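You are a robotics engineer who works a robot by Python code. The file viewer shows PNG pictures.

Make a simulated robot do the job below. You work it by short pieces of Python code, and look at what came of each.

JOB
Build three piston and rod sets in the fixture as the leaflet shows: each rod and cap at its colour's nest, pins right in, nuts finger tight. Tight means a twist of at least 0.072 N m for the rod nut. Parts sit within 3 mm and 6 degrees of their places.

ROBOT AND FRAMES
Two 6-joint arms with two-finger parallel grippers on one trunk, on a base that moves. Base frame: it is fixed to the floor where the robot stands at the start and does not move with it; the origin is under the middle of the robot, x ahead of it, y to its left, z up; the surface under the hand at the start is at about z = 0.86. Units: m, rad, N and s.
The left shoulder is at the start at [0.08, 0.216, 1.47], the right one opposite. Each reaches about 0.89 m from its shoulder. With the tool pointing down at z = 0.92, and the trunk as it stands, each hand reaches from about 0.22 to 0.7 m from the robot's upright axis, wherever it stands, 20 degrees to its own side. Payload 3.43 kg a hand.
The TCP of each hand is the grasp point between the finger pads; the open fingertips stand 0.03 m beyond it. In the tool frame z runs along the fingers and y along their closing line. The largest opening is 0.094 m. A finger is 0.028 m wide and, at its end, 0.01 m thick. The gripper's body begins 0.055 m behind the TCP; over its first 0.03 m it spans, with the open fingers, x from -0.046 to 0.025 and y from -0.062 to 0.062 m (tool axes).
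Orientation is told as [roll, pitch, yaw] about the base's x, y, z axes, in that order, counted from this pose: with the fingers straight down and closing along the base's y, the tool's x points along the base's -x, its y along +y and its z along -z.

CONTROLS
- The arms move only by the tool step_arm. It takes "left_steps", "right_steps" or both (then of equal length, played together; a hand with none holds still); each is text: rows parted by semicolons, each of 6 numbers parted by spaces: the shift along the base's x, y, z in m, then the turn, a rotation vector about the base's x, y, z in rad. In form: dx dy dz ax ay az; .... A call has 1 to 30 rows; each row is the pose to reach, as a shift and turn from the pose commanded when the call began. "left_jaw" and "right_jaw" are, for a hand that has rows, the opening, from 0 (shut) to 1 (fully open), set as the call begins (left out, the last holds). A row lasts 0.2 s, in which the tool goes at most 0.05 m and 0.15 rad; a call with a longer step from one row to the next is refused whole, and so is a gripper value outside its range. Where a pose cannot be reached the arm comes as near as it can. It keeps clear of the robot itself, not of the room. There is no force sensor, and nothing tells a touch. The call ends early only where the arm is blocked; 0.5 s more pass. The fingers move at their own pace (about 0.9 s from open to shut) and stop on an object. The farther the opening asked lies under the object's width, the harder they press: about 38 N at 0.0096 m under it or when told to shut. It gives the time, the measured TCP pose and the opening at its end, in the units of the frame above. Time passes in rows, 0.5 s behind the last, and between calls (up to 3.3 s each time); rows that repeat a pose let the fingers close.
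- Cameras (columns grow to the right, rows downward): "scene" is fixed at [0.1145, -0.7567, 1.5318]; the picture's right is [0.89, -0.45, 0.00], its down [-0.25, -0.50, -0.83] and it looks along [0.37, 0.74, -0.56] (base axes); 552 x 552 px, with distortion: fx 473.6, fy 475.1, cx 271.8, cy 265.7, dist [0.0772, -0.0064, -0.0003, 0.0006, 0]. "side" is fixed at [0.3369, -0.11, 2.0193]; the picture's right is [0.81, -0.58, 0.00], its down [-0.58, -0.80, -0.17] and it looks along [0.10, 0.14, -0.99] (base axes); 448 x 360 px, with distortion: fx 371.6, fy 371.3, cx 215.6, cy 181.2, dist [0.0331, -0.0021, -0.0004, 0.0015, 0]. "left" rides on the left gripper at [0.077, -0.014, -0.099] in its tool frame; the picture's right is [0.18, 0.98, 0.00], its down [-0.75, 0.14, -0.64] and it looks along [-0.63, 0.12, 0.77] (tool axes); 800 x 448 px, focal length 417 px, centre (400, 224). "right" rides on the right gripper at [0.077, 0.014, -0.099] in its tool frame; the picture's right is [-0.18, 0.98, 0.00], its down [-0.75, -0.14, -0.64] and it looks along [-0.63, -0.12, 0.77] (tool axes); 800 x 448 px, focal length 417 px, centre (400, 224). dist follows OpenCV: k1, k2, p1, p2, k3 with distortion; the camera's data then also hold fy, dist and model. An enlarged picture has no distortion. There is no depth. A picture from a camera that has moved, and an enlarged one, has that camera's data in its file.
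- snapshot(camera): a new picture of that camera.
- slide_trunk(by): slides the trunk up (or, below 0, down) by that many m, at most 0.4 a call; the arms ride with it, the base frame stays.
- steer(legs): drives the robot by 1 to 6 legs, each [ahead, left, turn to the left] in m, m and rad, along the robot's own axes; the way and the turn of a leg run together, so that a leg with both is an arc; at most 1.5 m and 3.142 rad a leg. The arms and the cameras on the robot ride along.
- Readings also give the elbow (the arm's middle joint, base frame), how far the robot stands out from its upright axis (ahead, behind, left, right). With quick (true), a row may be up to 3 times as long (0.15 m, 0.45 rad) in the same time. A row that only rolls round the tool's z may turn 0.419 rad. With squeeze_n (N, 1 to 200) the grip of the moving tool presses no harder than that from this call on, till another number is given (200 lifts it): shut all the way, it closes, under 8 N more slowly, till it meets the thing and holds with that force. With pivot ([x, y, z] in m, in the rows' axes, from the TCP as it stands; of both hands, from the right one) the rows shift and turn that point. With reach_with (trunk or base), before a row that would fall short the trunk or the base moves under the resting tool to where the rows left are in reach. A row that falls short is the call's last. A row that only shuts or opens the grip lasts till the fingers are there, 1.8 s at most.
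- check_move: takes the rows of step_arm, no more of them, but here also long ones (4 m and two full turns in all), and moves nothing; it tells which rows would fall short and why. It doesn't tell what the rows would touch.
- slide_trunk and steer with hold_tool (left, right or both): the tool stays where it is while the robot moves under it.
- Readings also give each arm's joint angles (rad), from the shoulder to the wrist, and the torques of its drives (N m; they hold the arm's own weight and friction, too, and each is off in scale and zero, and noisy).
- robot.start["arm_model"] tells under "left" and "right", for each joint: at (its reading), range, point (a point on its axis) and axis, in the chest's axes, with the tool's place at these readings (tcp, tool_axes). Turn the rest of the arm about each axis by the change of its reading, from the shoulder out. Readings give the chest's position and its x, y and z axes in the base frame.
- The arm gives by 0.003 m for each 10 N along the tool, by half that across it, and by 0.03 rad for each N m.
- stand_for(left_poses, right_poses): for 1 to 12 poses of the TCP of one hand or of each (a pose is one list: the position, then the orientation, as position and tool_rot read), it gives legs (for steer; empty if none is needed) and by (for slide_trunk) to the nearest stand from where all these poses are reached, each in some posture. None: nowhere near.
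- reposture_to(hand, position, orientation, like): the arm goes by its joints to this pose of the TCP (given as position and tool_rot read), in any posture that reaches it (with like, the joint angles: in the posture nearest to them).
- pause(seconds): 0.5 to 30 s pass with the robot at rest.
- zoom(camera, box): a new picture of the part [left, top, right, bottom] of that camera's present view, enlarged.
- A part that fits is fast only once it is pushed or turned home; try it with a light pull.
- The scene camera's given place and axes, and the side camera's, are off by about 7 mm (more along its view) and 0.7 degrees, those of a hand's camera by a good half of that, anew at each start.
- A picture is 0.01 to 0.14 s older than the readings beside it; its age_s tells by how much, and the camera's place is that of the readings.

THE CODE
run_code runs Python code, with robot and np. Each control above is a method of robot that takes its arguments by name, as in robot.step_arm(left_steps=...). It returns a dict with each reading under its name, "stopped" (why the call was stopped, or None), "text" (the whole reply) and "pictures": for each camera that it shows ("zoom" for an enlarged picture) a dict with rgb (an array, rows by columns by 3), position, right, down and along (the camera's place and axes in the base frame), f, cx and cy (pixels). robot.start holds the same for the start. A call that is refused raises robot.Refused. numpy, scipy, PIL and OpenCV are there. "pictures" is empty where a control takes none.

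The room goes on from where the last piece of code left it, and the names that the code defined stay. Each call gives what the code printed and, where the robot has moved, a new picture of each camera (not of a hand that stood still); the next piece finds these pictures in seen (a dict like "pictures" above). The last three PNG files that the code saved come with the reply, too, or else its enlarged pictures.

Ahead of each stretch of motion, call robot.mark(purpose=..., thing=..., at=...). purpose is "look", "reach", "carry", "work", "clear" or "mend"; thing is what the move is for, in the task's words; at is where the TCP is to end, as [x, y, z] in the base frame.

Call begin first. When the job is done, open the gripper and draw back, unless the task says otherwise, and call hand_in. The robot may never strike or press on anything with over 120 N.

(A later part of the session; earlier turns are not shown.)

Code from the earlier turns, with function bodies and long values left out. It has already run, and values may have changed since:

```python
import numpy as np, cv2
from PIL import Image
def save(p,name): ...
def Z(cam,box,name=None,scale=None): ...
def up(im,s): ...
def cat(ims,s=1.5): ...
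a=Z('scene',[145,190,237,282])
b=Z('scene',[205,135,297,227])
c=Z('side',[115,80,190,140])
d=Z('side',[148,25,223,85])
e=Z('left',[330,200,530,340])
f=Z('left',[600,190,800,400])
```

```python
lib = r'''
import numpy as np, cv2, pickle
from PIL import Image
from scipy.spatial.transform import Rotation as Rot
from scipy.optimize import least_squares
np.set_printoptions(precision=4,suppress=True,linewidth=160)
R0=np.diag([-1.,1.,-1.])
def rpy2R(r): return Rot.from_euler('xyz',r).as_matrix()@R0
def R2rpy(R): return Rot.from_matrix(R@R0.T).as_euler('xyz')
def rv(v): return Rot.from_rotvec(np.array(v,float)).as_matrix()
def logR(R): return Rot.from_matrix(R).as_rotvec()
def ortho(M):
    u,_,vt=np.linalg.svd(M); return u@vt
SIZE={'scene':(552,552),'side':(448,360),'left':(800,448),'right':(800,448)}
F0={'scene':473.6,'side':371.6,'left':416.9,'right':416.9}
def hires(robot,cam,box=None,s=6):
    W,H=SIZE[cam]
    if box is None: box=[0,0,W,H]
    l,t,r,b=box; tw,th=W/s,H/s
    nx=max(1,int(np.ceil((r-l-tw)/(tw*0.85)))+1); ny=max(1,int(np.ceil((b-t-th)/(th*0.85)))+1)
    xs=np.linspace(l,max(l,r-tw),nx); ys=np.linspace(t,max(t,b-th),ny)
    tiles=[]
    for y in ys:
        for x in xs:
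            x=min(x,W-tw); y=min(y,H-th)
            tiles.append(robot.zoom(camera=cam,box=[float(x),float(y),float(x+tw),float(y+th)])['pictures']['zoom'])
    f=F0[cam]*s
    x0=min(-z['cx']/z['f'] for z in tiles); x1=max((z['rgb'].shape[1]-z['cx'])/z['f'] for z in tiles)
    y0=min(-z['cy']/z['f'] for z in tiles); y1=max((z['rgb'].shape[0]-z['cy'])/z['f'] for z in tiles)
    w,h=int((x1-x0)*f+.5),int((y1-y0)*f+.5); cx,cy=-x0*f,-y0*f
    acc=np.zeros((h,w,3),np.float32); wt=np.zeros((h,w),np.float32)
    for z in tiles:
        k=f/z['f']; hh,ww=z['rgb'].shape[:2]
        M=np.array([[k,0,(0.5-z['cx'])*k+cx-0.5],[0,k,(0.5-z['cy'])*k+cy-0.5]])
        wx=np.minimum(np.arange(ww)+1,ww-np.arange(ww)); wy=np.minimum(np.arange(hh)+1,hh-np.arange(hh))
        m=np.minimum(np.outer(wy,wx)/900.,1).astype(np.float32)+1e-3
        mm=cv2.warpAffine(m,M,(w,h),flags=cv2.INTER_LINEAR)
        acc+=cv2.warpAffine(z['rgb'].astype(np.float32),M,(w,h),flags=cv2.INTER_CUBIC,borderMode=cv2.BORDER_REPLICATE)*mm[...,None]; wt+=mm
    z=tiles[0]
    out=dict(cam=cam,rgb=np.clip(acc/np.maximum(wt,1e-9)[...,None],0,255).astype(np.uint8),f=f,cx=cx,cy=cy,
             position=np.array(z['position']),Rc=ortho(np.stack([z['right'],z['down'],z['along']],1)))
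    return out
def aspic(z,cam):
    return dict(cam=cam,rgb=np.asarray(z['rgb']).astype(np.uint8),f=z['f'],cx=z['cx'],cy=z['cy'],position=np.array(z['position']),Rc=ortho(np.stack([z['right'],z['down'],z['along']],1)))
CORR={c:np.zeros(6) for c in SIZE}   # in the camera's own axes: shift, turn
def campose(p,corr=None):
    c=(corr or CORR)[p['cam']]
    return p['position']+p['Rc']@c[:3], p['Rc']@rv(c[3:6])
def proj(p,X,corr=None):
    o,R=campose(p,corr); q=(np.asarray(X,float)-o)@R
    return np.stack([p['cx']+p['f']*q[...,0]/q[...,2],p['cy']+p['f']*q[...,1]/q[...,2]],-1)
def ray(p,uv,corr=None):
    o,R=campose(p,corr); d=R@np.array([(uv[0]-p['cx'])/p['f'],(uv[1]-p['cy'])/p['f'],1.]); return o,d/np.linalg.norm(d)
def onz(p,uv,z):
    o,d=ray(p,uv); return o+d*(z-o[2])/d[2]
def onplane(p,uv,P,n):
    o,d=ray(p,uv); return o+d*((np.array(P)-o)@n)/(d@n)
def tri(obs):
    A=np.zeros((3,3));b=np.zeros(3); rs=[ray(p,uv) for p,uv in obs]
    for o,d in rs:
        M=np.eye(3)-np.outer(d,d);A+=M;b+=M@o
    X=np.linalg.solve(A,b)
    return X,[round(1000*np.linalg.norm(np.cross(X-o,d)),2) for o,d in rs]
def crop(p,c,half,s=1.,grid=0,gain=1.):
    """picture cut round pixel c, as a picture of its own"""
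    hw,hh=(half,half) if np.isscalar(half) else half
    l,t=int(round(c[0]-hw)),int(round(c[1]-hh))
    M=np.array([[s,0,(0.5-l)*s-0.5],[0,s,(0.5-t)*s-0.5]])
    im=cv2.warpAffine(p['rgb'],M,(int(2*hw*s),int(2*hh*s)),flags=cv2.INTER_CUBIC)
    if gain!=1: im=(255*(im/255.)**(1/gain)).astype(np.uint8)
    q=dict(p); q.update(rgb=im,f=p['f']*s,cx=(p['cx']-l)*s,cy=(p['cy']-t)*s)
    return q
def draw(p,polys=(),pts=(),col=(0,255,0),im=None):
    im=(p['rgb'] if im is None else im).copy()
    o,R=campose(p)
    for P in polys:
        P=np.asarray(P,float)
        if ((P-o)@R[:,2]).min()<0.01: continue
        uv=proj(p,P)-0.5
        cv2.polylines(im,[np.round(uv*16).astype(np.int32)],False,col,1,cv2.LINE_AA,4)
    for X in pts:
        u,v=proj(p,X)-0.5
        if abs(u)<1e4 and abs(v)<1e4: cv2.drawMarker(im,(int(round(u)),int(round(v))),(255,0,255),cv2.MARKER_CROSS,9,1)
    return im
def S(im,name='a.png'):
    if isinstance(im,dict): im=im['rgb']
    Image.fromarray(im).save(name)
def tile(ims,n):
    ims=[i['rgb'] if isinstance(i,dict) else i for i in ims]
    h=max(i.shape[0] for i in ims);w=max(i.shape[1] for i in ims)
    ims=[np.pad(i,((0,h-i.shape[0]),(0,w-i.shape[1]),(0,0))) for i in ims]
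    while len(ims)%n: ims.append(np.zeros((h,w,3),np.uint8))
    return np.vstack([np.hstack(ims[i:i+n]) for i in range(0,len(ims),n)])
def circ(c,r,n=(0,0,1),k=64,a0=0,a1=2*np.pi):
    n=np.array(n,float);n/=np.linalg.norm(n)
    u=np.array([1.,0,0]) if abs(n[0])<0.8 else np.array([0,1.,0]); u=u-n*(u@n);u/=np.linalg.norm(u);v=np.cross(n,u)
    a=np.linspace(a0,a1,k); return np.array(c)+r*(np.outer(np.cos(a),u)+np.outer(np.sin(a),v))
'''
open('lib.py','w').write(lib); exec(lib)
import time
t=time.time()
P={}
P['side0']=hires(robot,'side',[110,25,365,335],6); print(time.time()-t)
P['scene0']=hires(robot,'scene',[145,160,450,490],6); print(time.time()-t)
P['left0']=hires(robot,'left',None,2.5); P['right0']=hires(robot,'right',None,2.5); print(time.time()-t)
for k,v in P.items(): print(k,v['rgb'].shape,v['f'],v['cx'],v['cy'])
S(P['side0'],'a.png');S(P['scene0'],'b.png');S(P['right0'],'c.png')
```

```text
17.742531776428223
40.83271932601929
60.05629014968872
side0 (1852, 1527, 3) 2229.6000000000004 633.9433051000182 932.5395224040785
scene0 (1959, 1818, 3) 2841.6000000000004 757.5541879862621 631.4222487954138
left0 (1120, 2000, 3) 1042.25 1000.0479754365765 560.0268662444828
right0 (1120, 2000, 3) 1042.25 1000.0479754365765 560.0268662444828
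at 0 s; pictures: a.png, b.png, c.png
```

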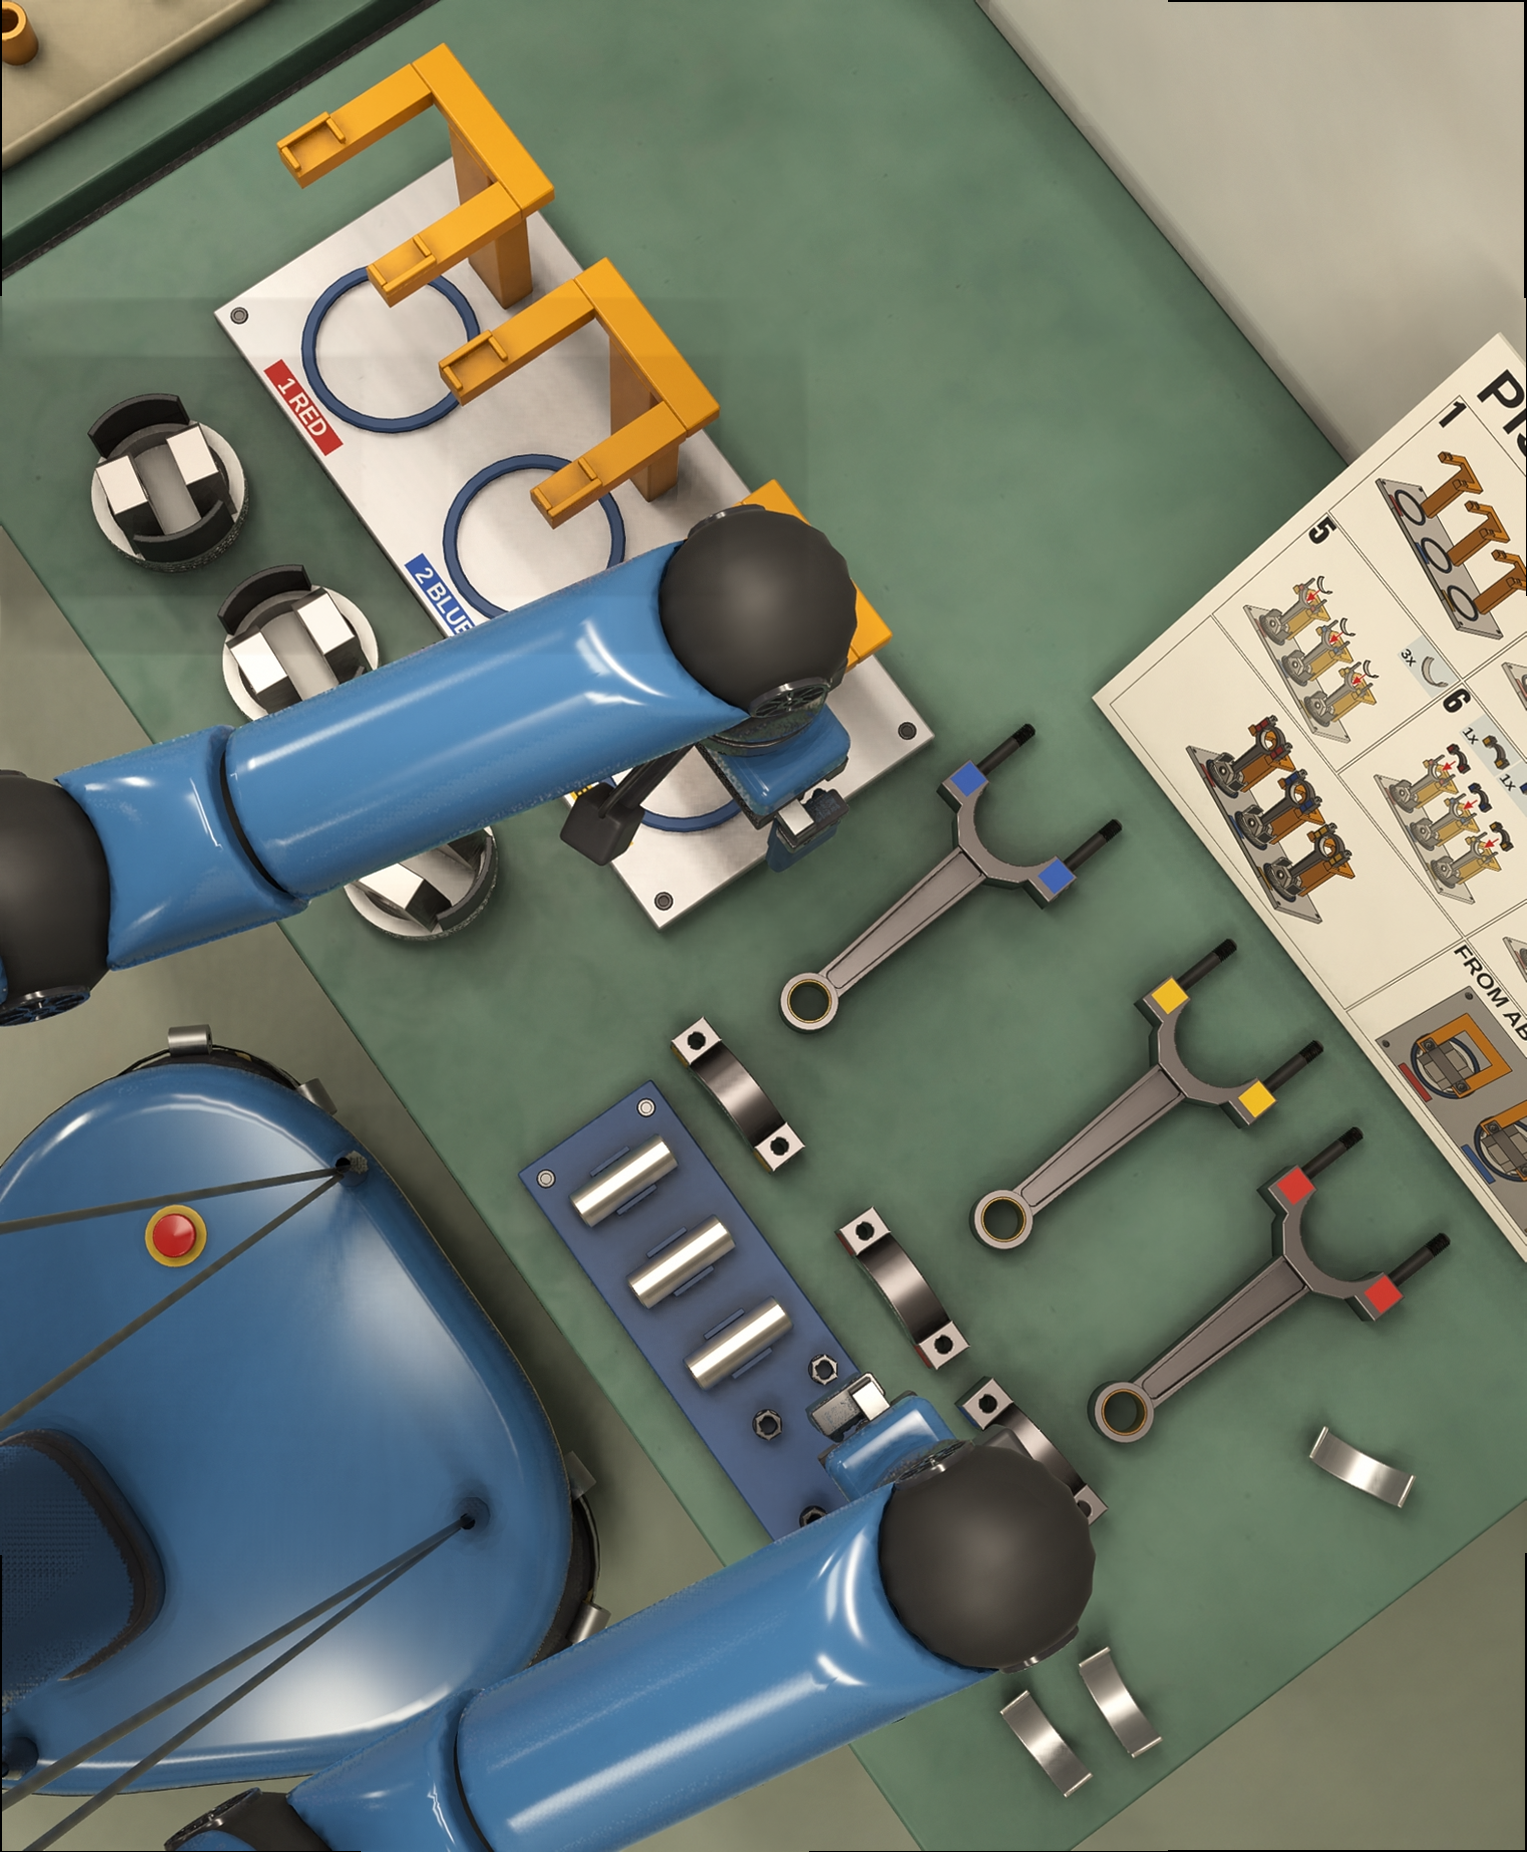

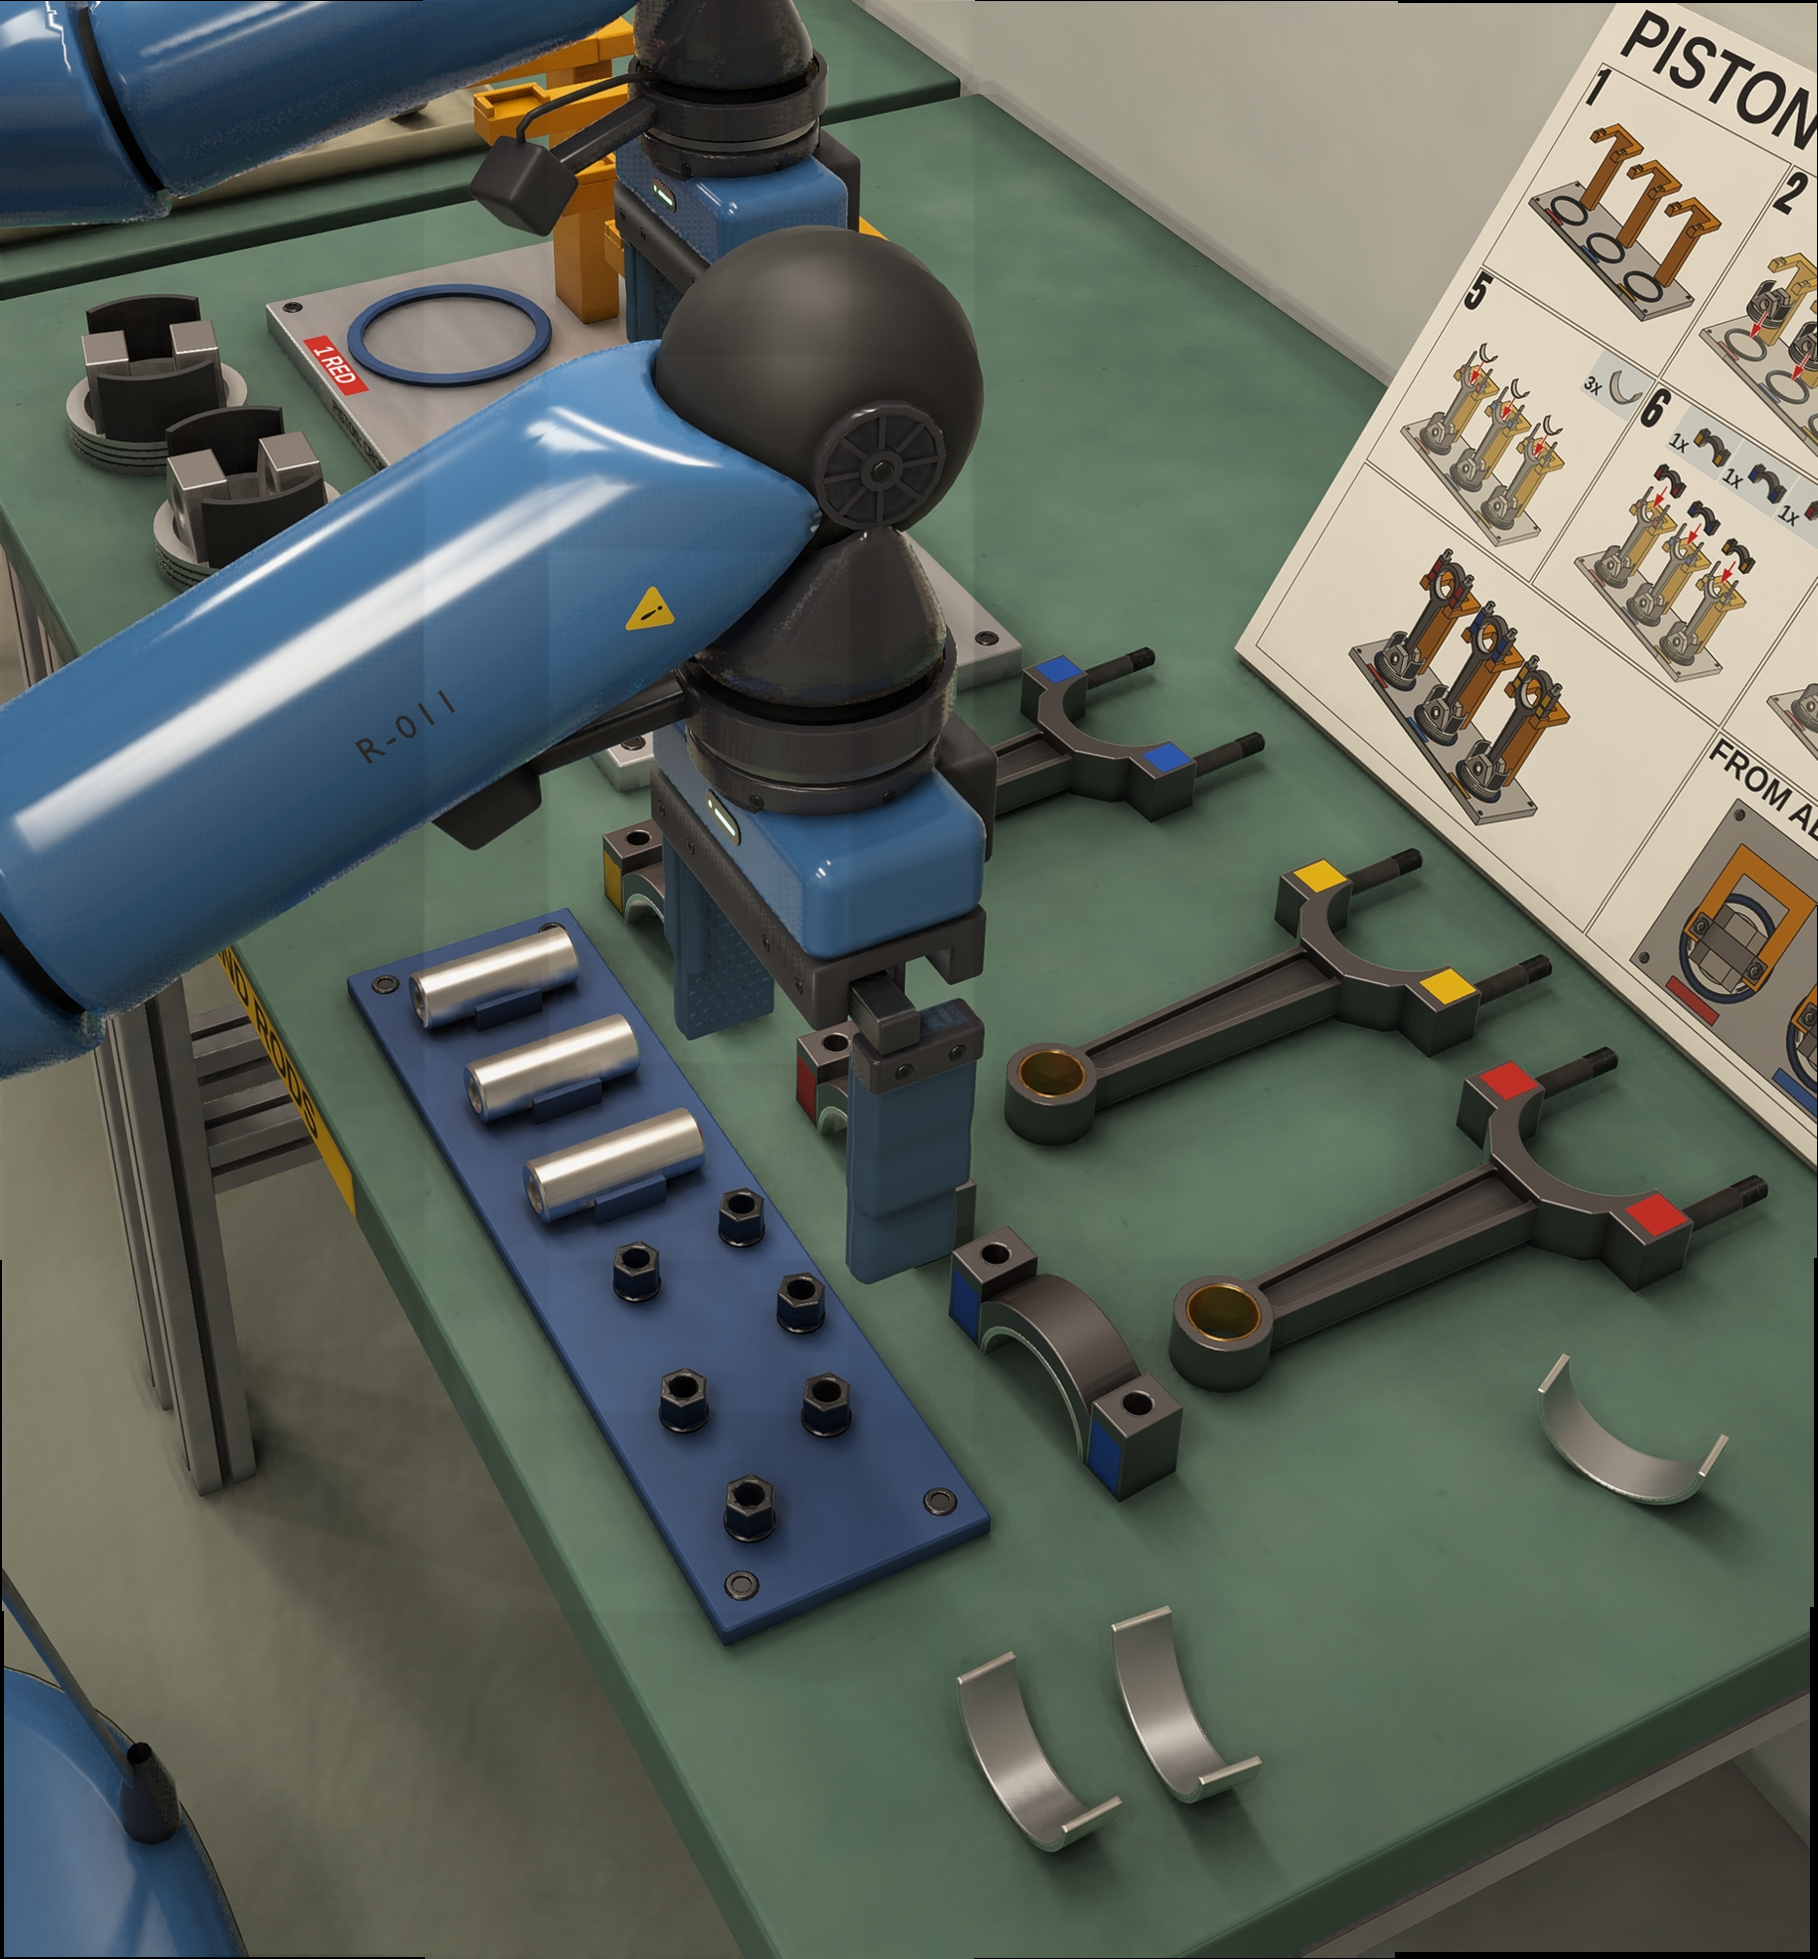

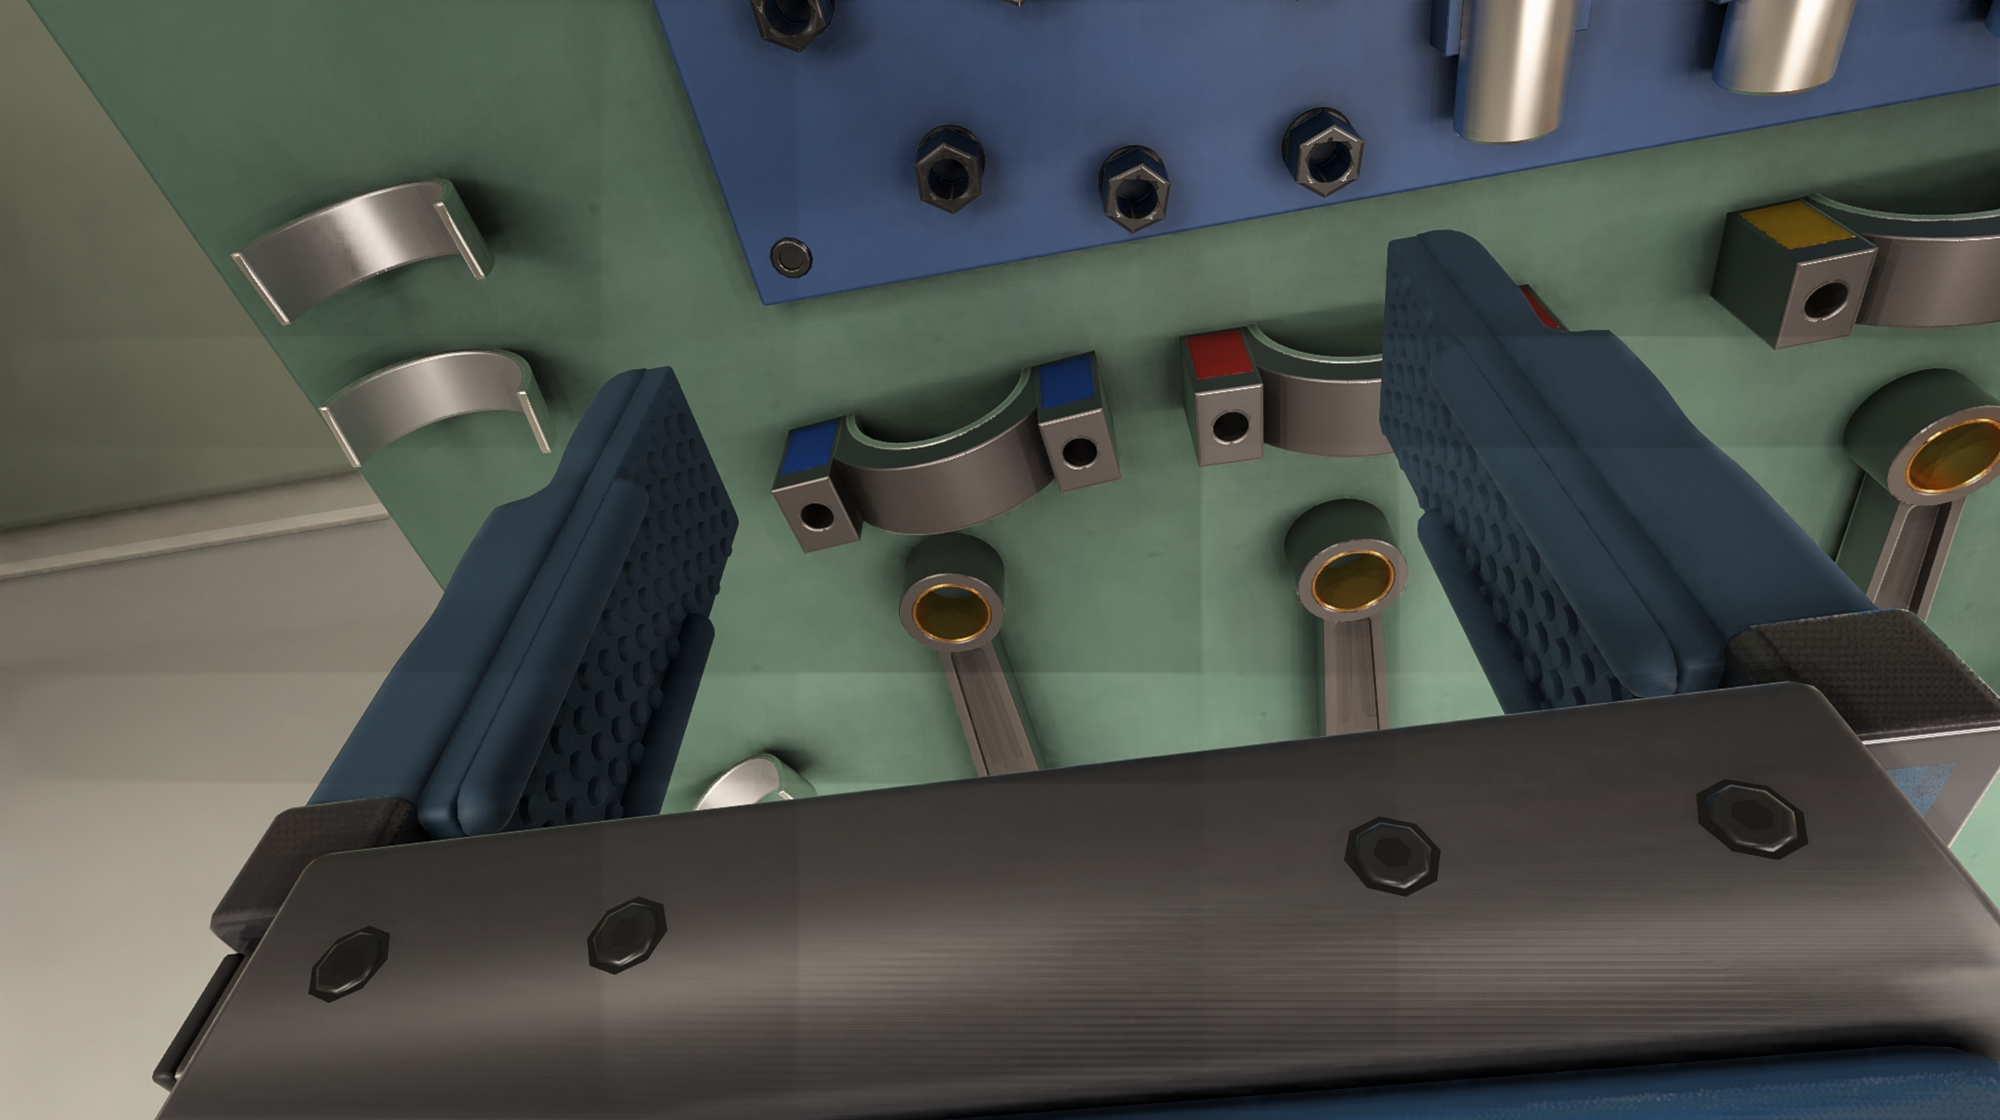

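```python
pickle.dump(P,open('P0.pkl','wb'))
S(P['left0'],'a.png')
```

```text
at 0 s; pictures: a.png
```

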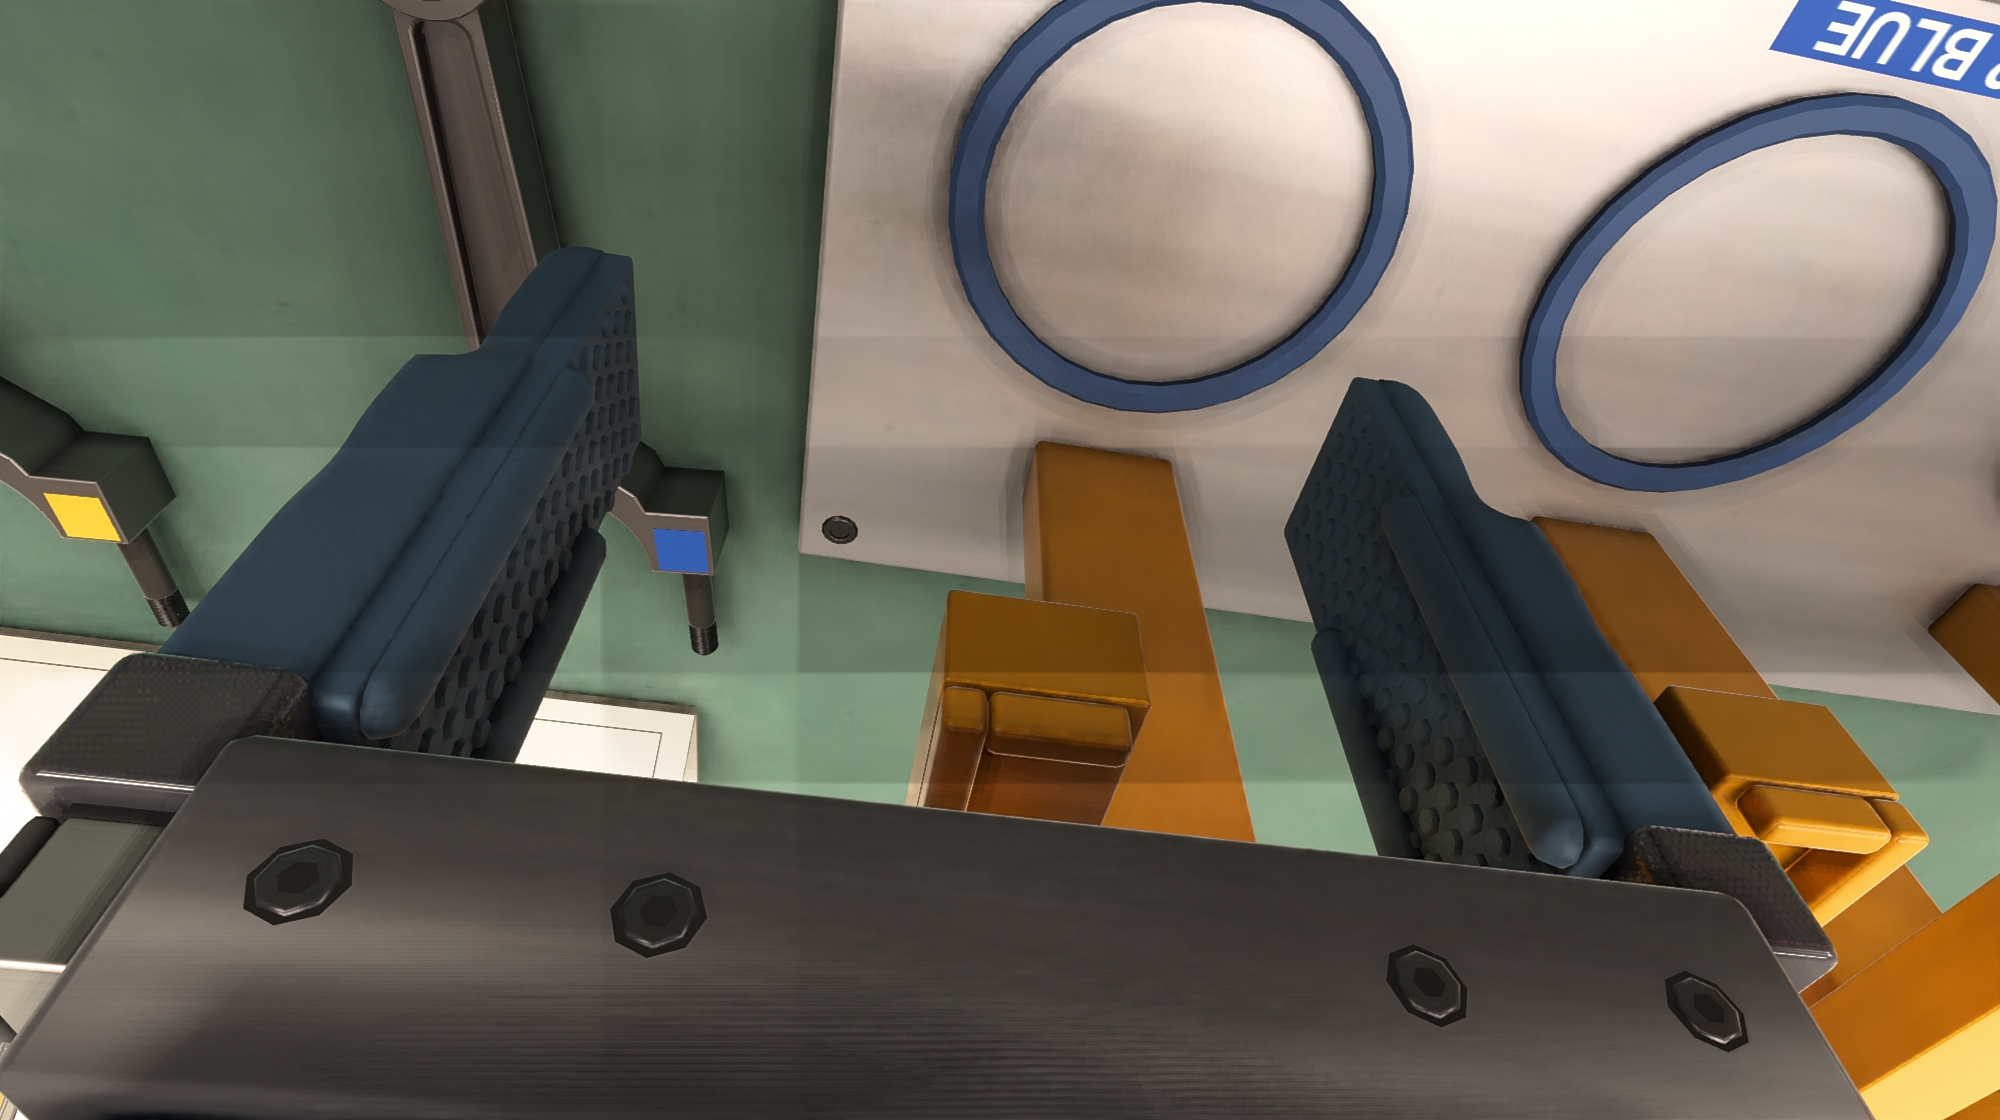

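```python
OBS={
'side0':dict(sFL=(239,316),sFR=(663,901),sBR=(907,731),cBR=(934,736),cFL=(215,312),tFL=(546,1178),tBL=(646,1107),eB=(809,1000),eY=(1004,1218),eR=(1125,1412),
 mBL=(968,779),mBR=(1056,877),mYL=(1171,995),mYR=(1257,1099),mRL=(1295,1186),mRR=(1383,1294),hYL=(696,1041),hYR=(780,1146),hRL=(865,1231),hRR=(943,1345),hBL=(987,1404),hBR=(1085,1507),
 n1=(824,1369),n2=(767,1425),lr1=(282,360),lr2=(264,373),lr3=(325,455),lr4=(343,443)),
'scene0':dict(sFL=(292,307),sBR=(987,638),sFR=(632,743),cFL=(268,304),cBR=(1021,647),tFL=(385,984),tBR=(940,1501),tFR=(741,1585),eY=(1052,1072),eR=(1224,1310),
 mBL=(1057,669),mBR=(1166,757),mYL=(1320,876),mYR=(1448,987),mRL=(1509,1080),mRR=(1656,1214),hYL=(638,837),hRL=(835,1043),hBL=(995,1253),hBR=(1137,1404),
 n1=(741,1204),n2=(637,1257),n3=(801,1290),n4=(684,1386),n5=(827,1391),n6=(750,1493),lr1=(325,336),lr2=(304,341),lr3=(346,396),lr4=(369,390)),
'right0':dict(tBR=(791,257),n1=(1330,160),n3=(1135,198),n5=(949,177),hBR=(816,516),hBL=(1079,452),hRR=(1231,426),hYR=(1826,300),eR=(952,612),eY=(1353,580),eB=(1955,455)),
'left0':dict(sBR=(839,529),mBL=(680,550),mYL=(82,516),cBR=(801,552))}
ims=[]
for k in OBS:
    for n,uv in OBS[k].items():
        q=crop(P[k],uv,30,2.5,gain=1.3); im=q['rgb'].copy(); cv2.drawMarker(im,(75,75),(255,0,255),cv2.MARKER_CROSS,11,1); cv2.putText(im,k[:2]+n,(2,12),0,0.45,(255,255,0),1); ims.append(im)
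S(tile(ims,12),'a.png')
names=sorted({n for k in OBS for n in OBS[k]})
for n in names:
    o=[(P[k],OBS[k][n]) for k in OBS if n in OBS[k]]
    if len(o)>1: print(n,*tri(o))
```

```text
cBR [0.6398 0.0424 0.8767] [np.float64(1.89), np.float64(1.72), np.float64(1.86)]
cFL [0.4625 0.4597 0.8785] [np.float64(2.51), np.float64(2.51)]
eB [ 0.4983 -0.0317  0.8856] [np.float64(4.5), np.float64(4.5)]
eR [ 0.5085 -0.2891  0.877 ] [np.float64(5.05), np.float64(0.37), np.float64(5.22)]
eY [ 0.5157 -0.1771  0.8795] [np.float64(4.72), np.float64(1.57), np.float64(6.04)]
hBL [ 0.4534 -0.2449  0.887 ] [np.float64(4.45), np.float64(0.9), np.float64(5.12)]
hBR [ 0.4623 -0.3134  0.8842] [np.float64(4.31), np.float64(0.93), np.float64(3.81)]
hRL [ 0.4533 -0.145   0.8906] [np.float64(1.09), np.float64(1.09)]
hRR [ 0.45   -0.2085  0.894 ] [np.float64(4.78), np.float64(4.78)]
hYL [ 0.4406 -0.0179  0.8917] [np.float64(1.2), np.float64(1.2)]
hYR [ 0.4409 -0.0839  0.897 ] [np.float64(4.15), np.float64(4.15)]
lr1 [0.4764 0.4154 0.8788] [np.float64(2.67), np.float64(2.67)]
lr2 [0.4648 0.4145 0.8793] [np.float64(2.03), np.float64(2.03)]
lr3 [0.4653 0.3572 0.8781] [np.float64(2.15), np.float64(2.15)]
lr4 [0.4768 0.357  0.8784] [np.float64(2.34), np.float64(2.34)]
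mBL [0.6377 0.0121 0.8854] [np.float64(1.64), np.float64(1.86), np.float64(1.46)]
mBR [ 0.6427 -0.057   0.8858] [np.float64(1.25), np.float64(1.25)]
mRL [ 0.6449 -0.2544  0.8845] [np.float64(0.39), np.float64(0.39)]
mRR [ 0.6472 -0.3225  0.8843] [np.float64(0.41), np.float64(0.41)]
mYL [ 0.6544 -0.1397  0.8846] [np.float64(1.25), np.float64(1.9), np.float64(1.87)]
mYR [ 0.6566 -0.2084  0.8842] [np.float64(0.71), np.float64(0.71)]
n1 [ 0.3966 -0.1849  0.8807] [np.float64(4.03), np.float64(1.77), np.float64(5.45)]
n2 [ 0.3578 -0.194   0.8819] [np.float64(0.43), np.float64(0.43)]
n3 [ 0.4007 -0.2191  0.8704] [np.float64(0.39), np.float64(0.39)]
n5 [ 0.3886 -0.2584  0.8712] [np.float64(0.65), np.float64(0.65)]
sBR [0.6293 0.0524 0.8779] [np.float64(1.62), np.float64(1.44), np.float64(1.31)]
sFL [0.4716 0.4498 0.8794] [np.float64(2.62), np.float64(2.62)]
sFR [0.4707 0.0528 0.8772] [np.float64(1.57), np.float64(1.57)]
tBR [ 0.4036 -0.3009  0.8605] [np.float64(0.28), np.float64(0.28)]
tFL [ 0.3382 -0.0284  0.8704] [np.float64(1.53), np.float64(1.53)]
at 0 s; pictures: a.png
```

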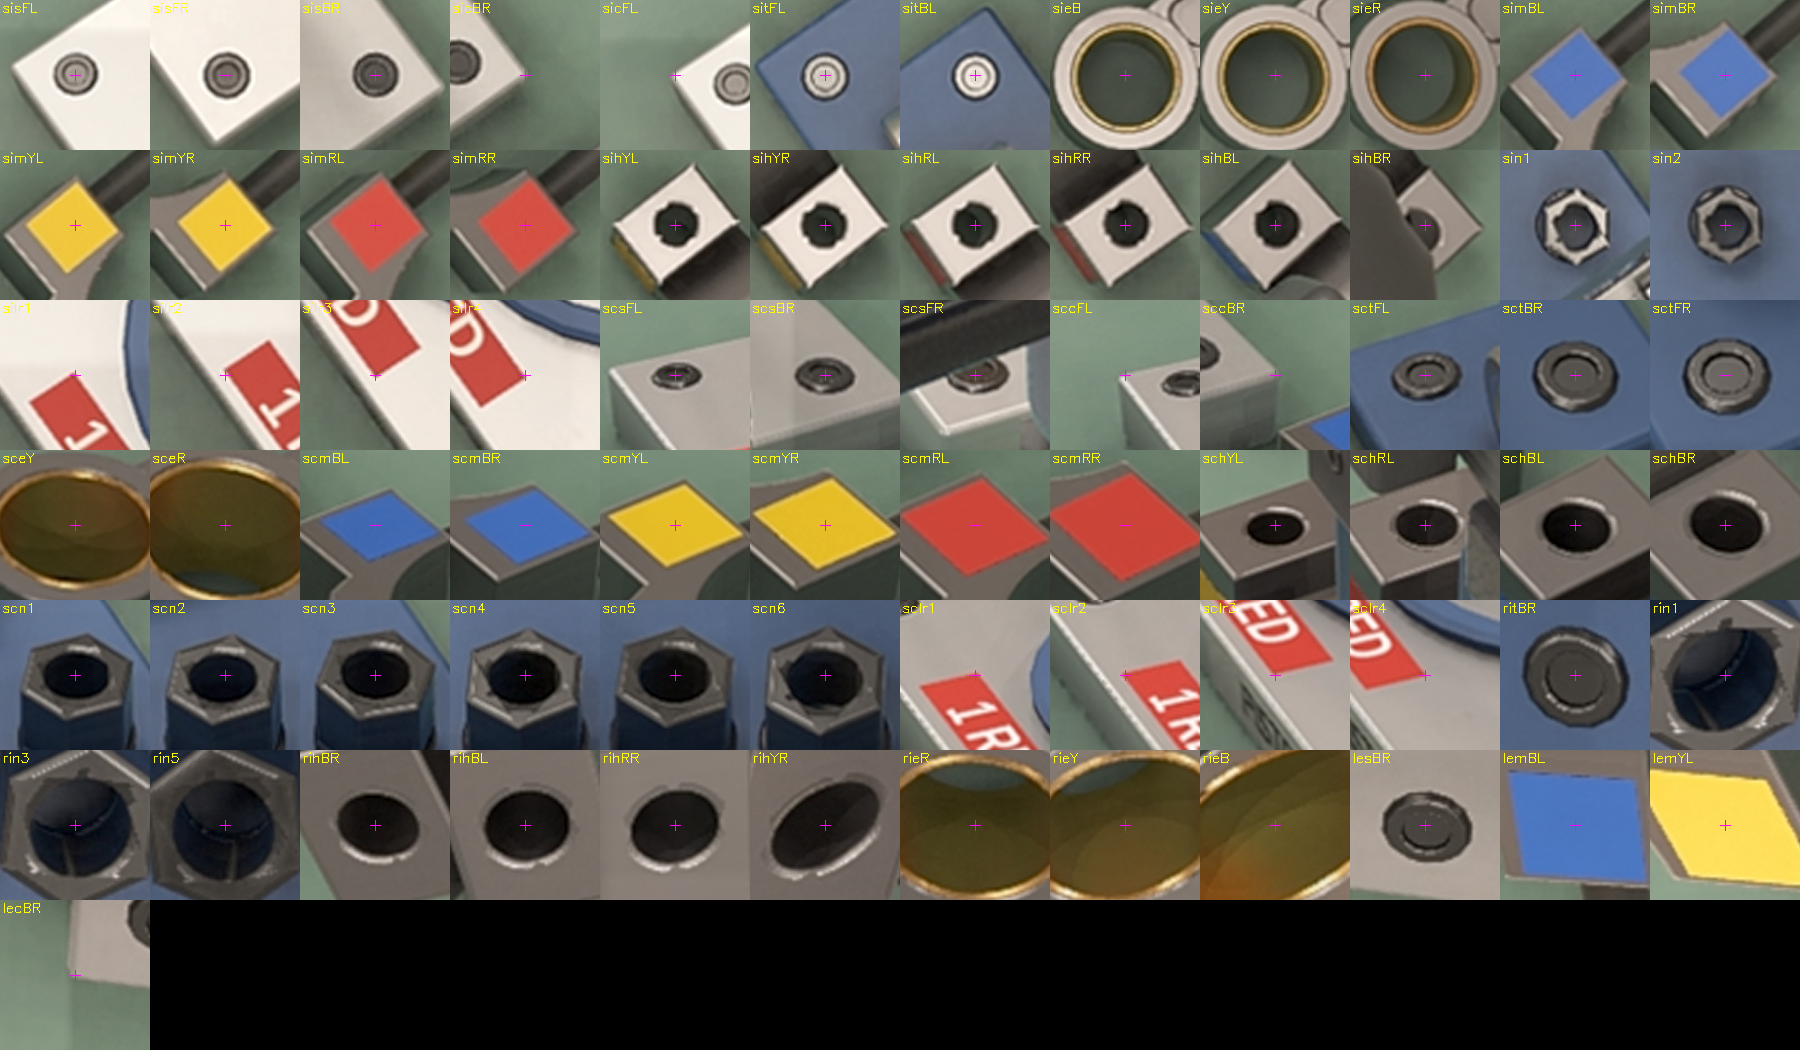

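```python
lib2=r'''
def tool_of(r,h): return np.array(r[h+'_position']),rpy2R(r[h+'_tool_rot'])
def campose(p,corr=None):
    c=(corr or CORR)[p['cam']]
    o,R=p['position'],p['Rc']
    e=p.get('err')
    if e is not None:
        t=p['tcp']; E=rv(e[3:]); o=t+e[:3]+E@(o-t); R=E@R
    return o+R@c[:3], R@rv(c[3:6])
def attach(p,r):
    h=p['cam']
    if h in('left','right'):
        p['tcp'],p['Rt']=tool_of(r,h); p['w']=r[h+'_width']
    return p
def toolpose(p):
    e=p.get('err'); 
    if e is None: return p['tcp'],p['Rt']
    return p['tcp']+e[:3],rv(e[3:])@p['Rt']
def T2W(p,X):
    t,R=toolpose(p); return t+np.asarray(X,float)@R.T
def W2T(p,X):
    t,R=toolpose(p); return (np.asarray(X,float)-t)@R
'''
open('lib.py','a').write(lib2); exec(lib2)
st=robot.start
for k in('left0','right0'): attach(P[k],st); p=P[k]; print(k,W2T(p,p['position']),'\n',(p['Rt'].T@p['Rc']).T)
GOBS={'left0':[(298,882),(658,914),(1427,985),(1706,1011)],'right0':[(349,963),(627,935),(1392,856),(1752,819)]}
for k in GOBS:
    p=P[k]
    for uv in GOBS[k]: print(k,W2T(p,onplane(p,uv,T2W(p,[0.025,0,0]),p['Rt'][:,0])))
ims=[]
for k in GOBS:
    for uv in GOBS[k]:
        q=crop(P[k],uv,70,2.5,gain=1.8); im=q['rgb'].copy(); cv2.drawMarker(im,(175,175),(255,0,255),cv2.MARKER_CROSS,11,1); ims.append(im)
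S(tile(ims,4),'a.png')
def fingers(p,w=None):
    w=p['w'] if w is None else w
    out=[]
    for s in(1,-1):
        y=s*w/2
        out.append(T2W(p,[[0.014,y,-0.04],[0.014,y,0.03],[-0.014,y,0.03],[-0.014,y,-0.04]]))
        out.append(T2W(p,[[0.014,y,0.03],[0.014,y+s*0.01,0.03],[0.014,y+s*0.01,0.0]]))
    return out
for k,n in(('left0','b.png'),('right0','c.png')):
    p=P[k]; q=crop(p,(1000,560),(1000,560),1,gain=1.6); S(draw(q,fingers(p),[p['tcp']]),n)
```

```text
left0 [ 0.0748 -0.0147 -0.0998] 
 [[ 0.1831  0.9831  0.0002]
 [-0.7538  0.1405 -0.6418]
 [-0.631   0.1174  0.7668]]
right0 [ 0.0792  0.016  -0.0981] 
 [[-0.1862  0.9825  0.0014]
 [-0.7532 -0.1419 -0.6423]
 [-0.6309 -0.1207  0.7664]]
left0 [ 0.025  -0.04   -0.0712]
left0 [ 0.025 -0.023 -0.071]
left0 [ 0.025   0.0186 -0.0707]
left0 [ 0.025   0.0358 -0.0706]
right0 [ 0.025  -0.0371 -0.0633]
right0 [ 0.025  -0.018  -0.0634]
right0 [ 0.025   0.0283 -0.0635]
right0 [ 0.025   0.0474 -0.0635]
at 0 s; pictures: a.png, b.png, c.png
```

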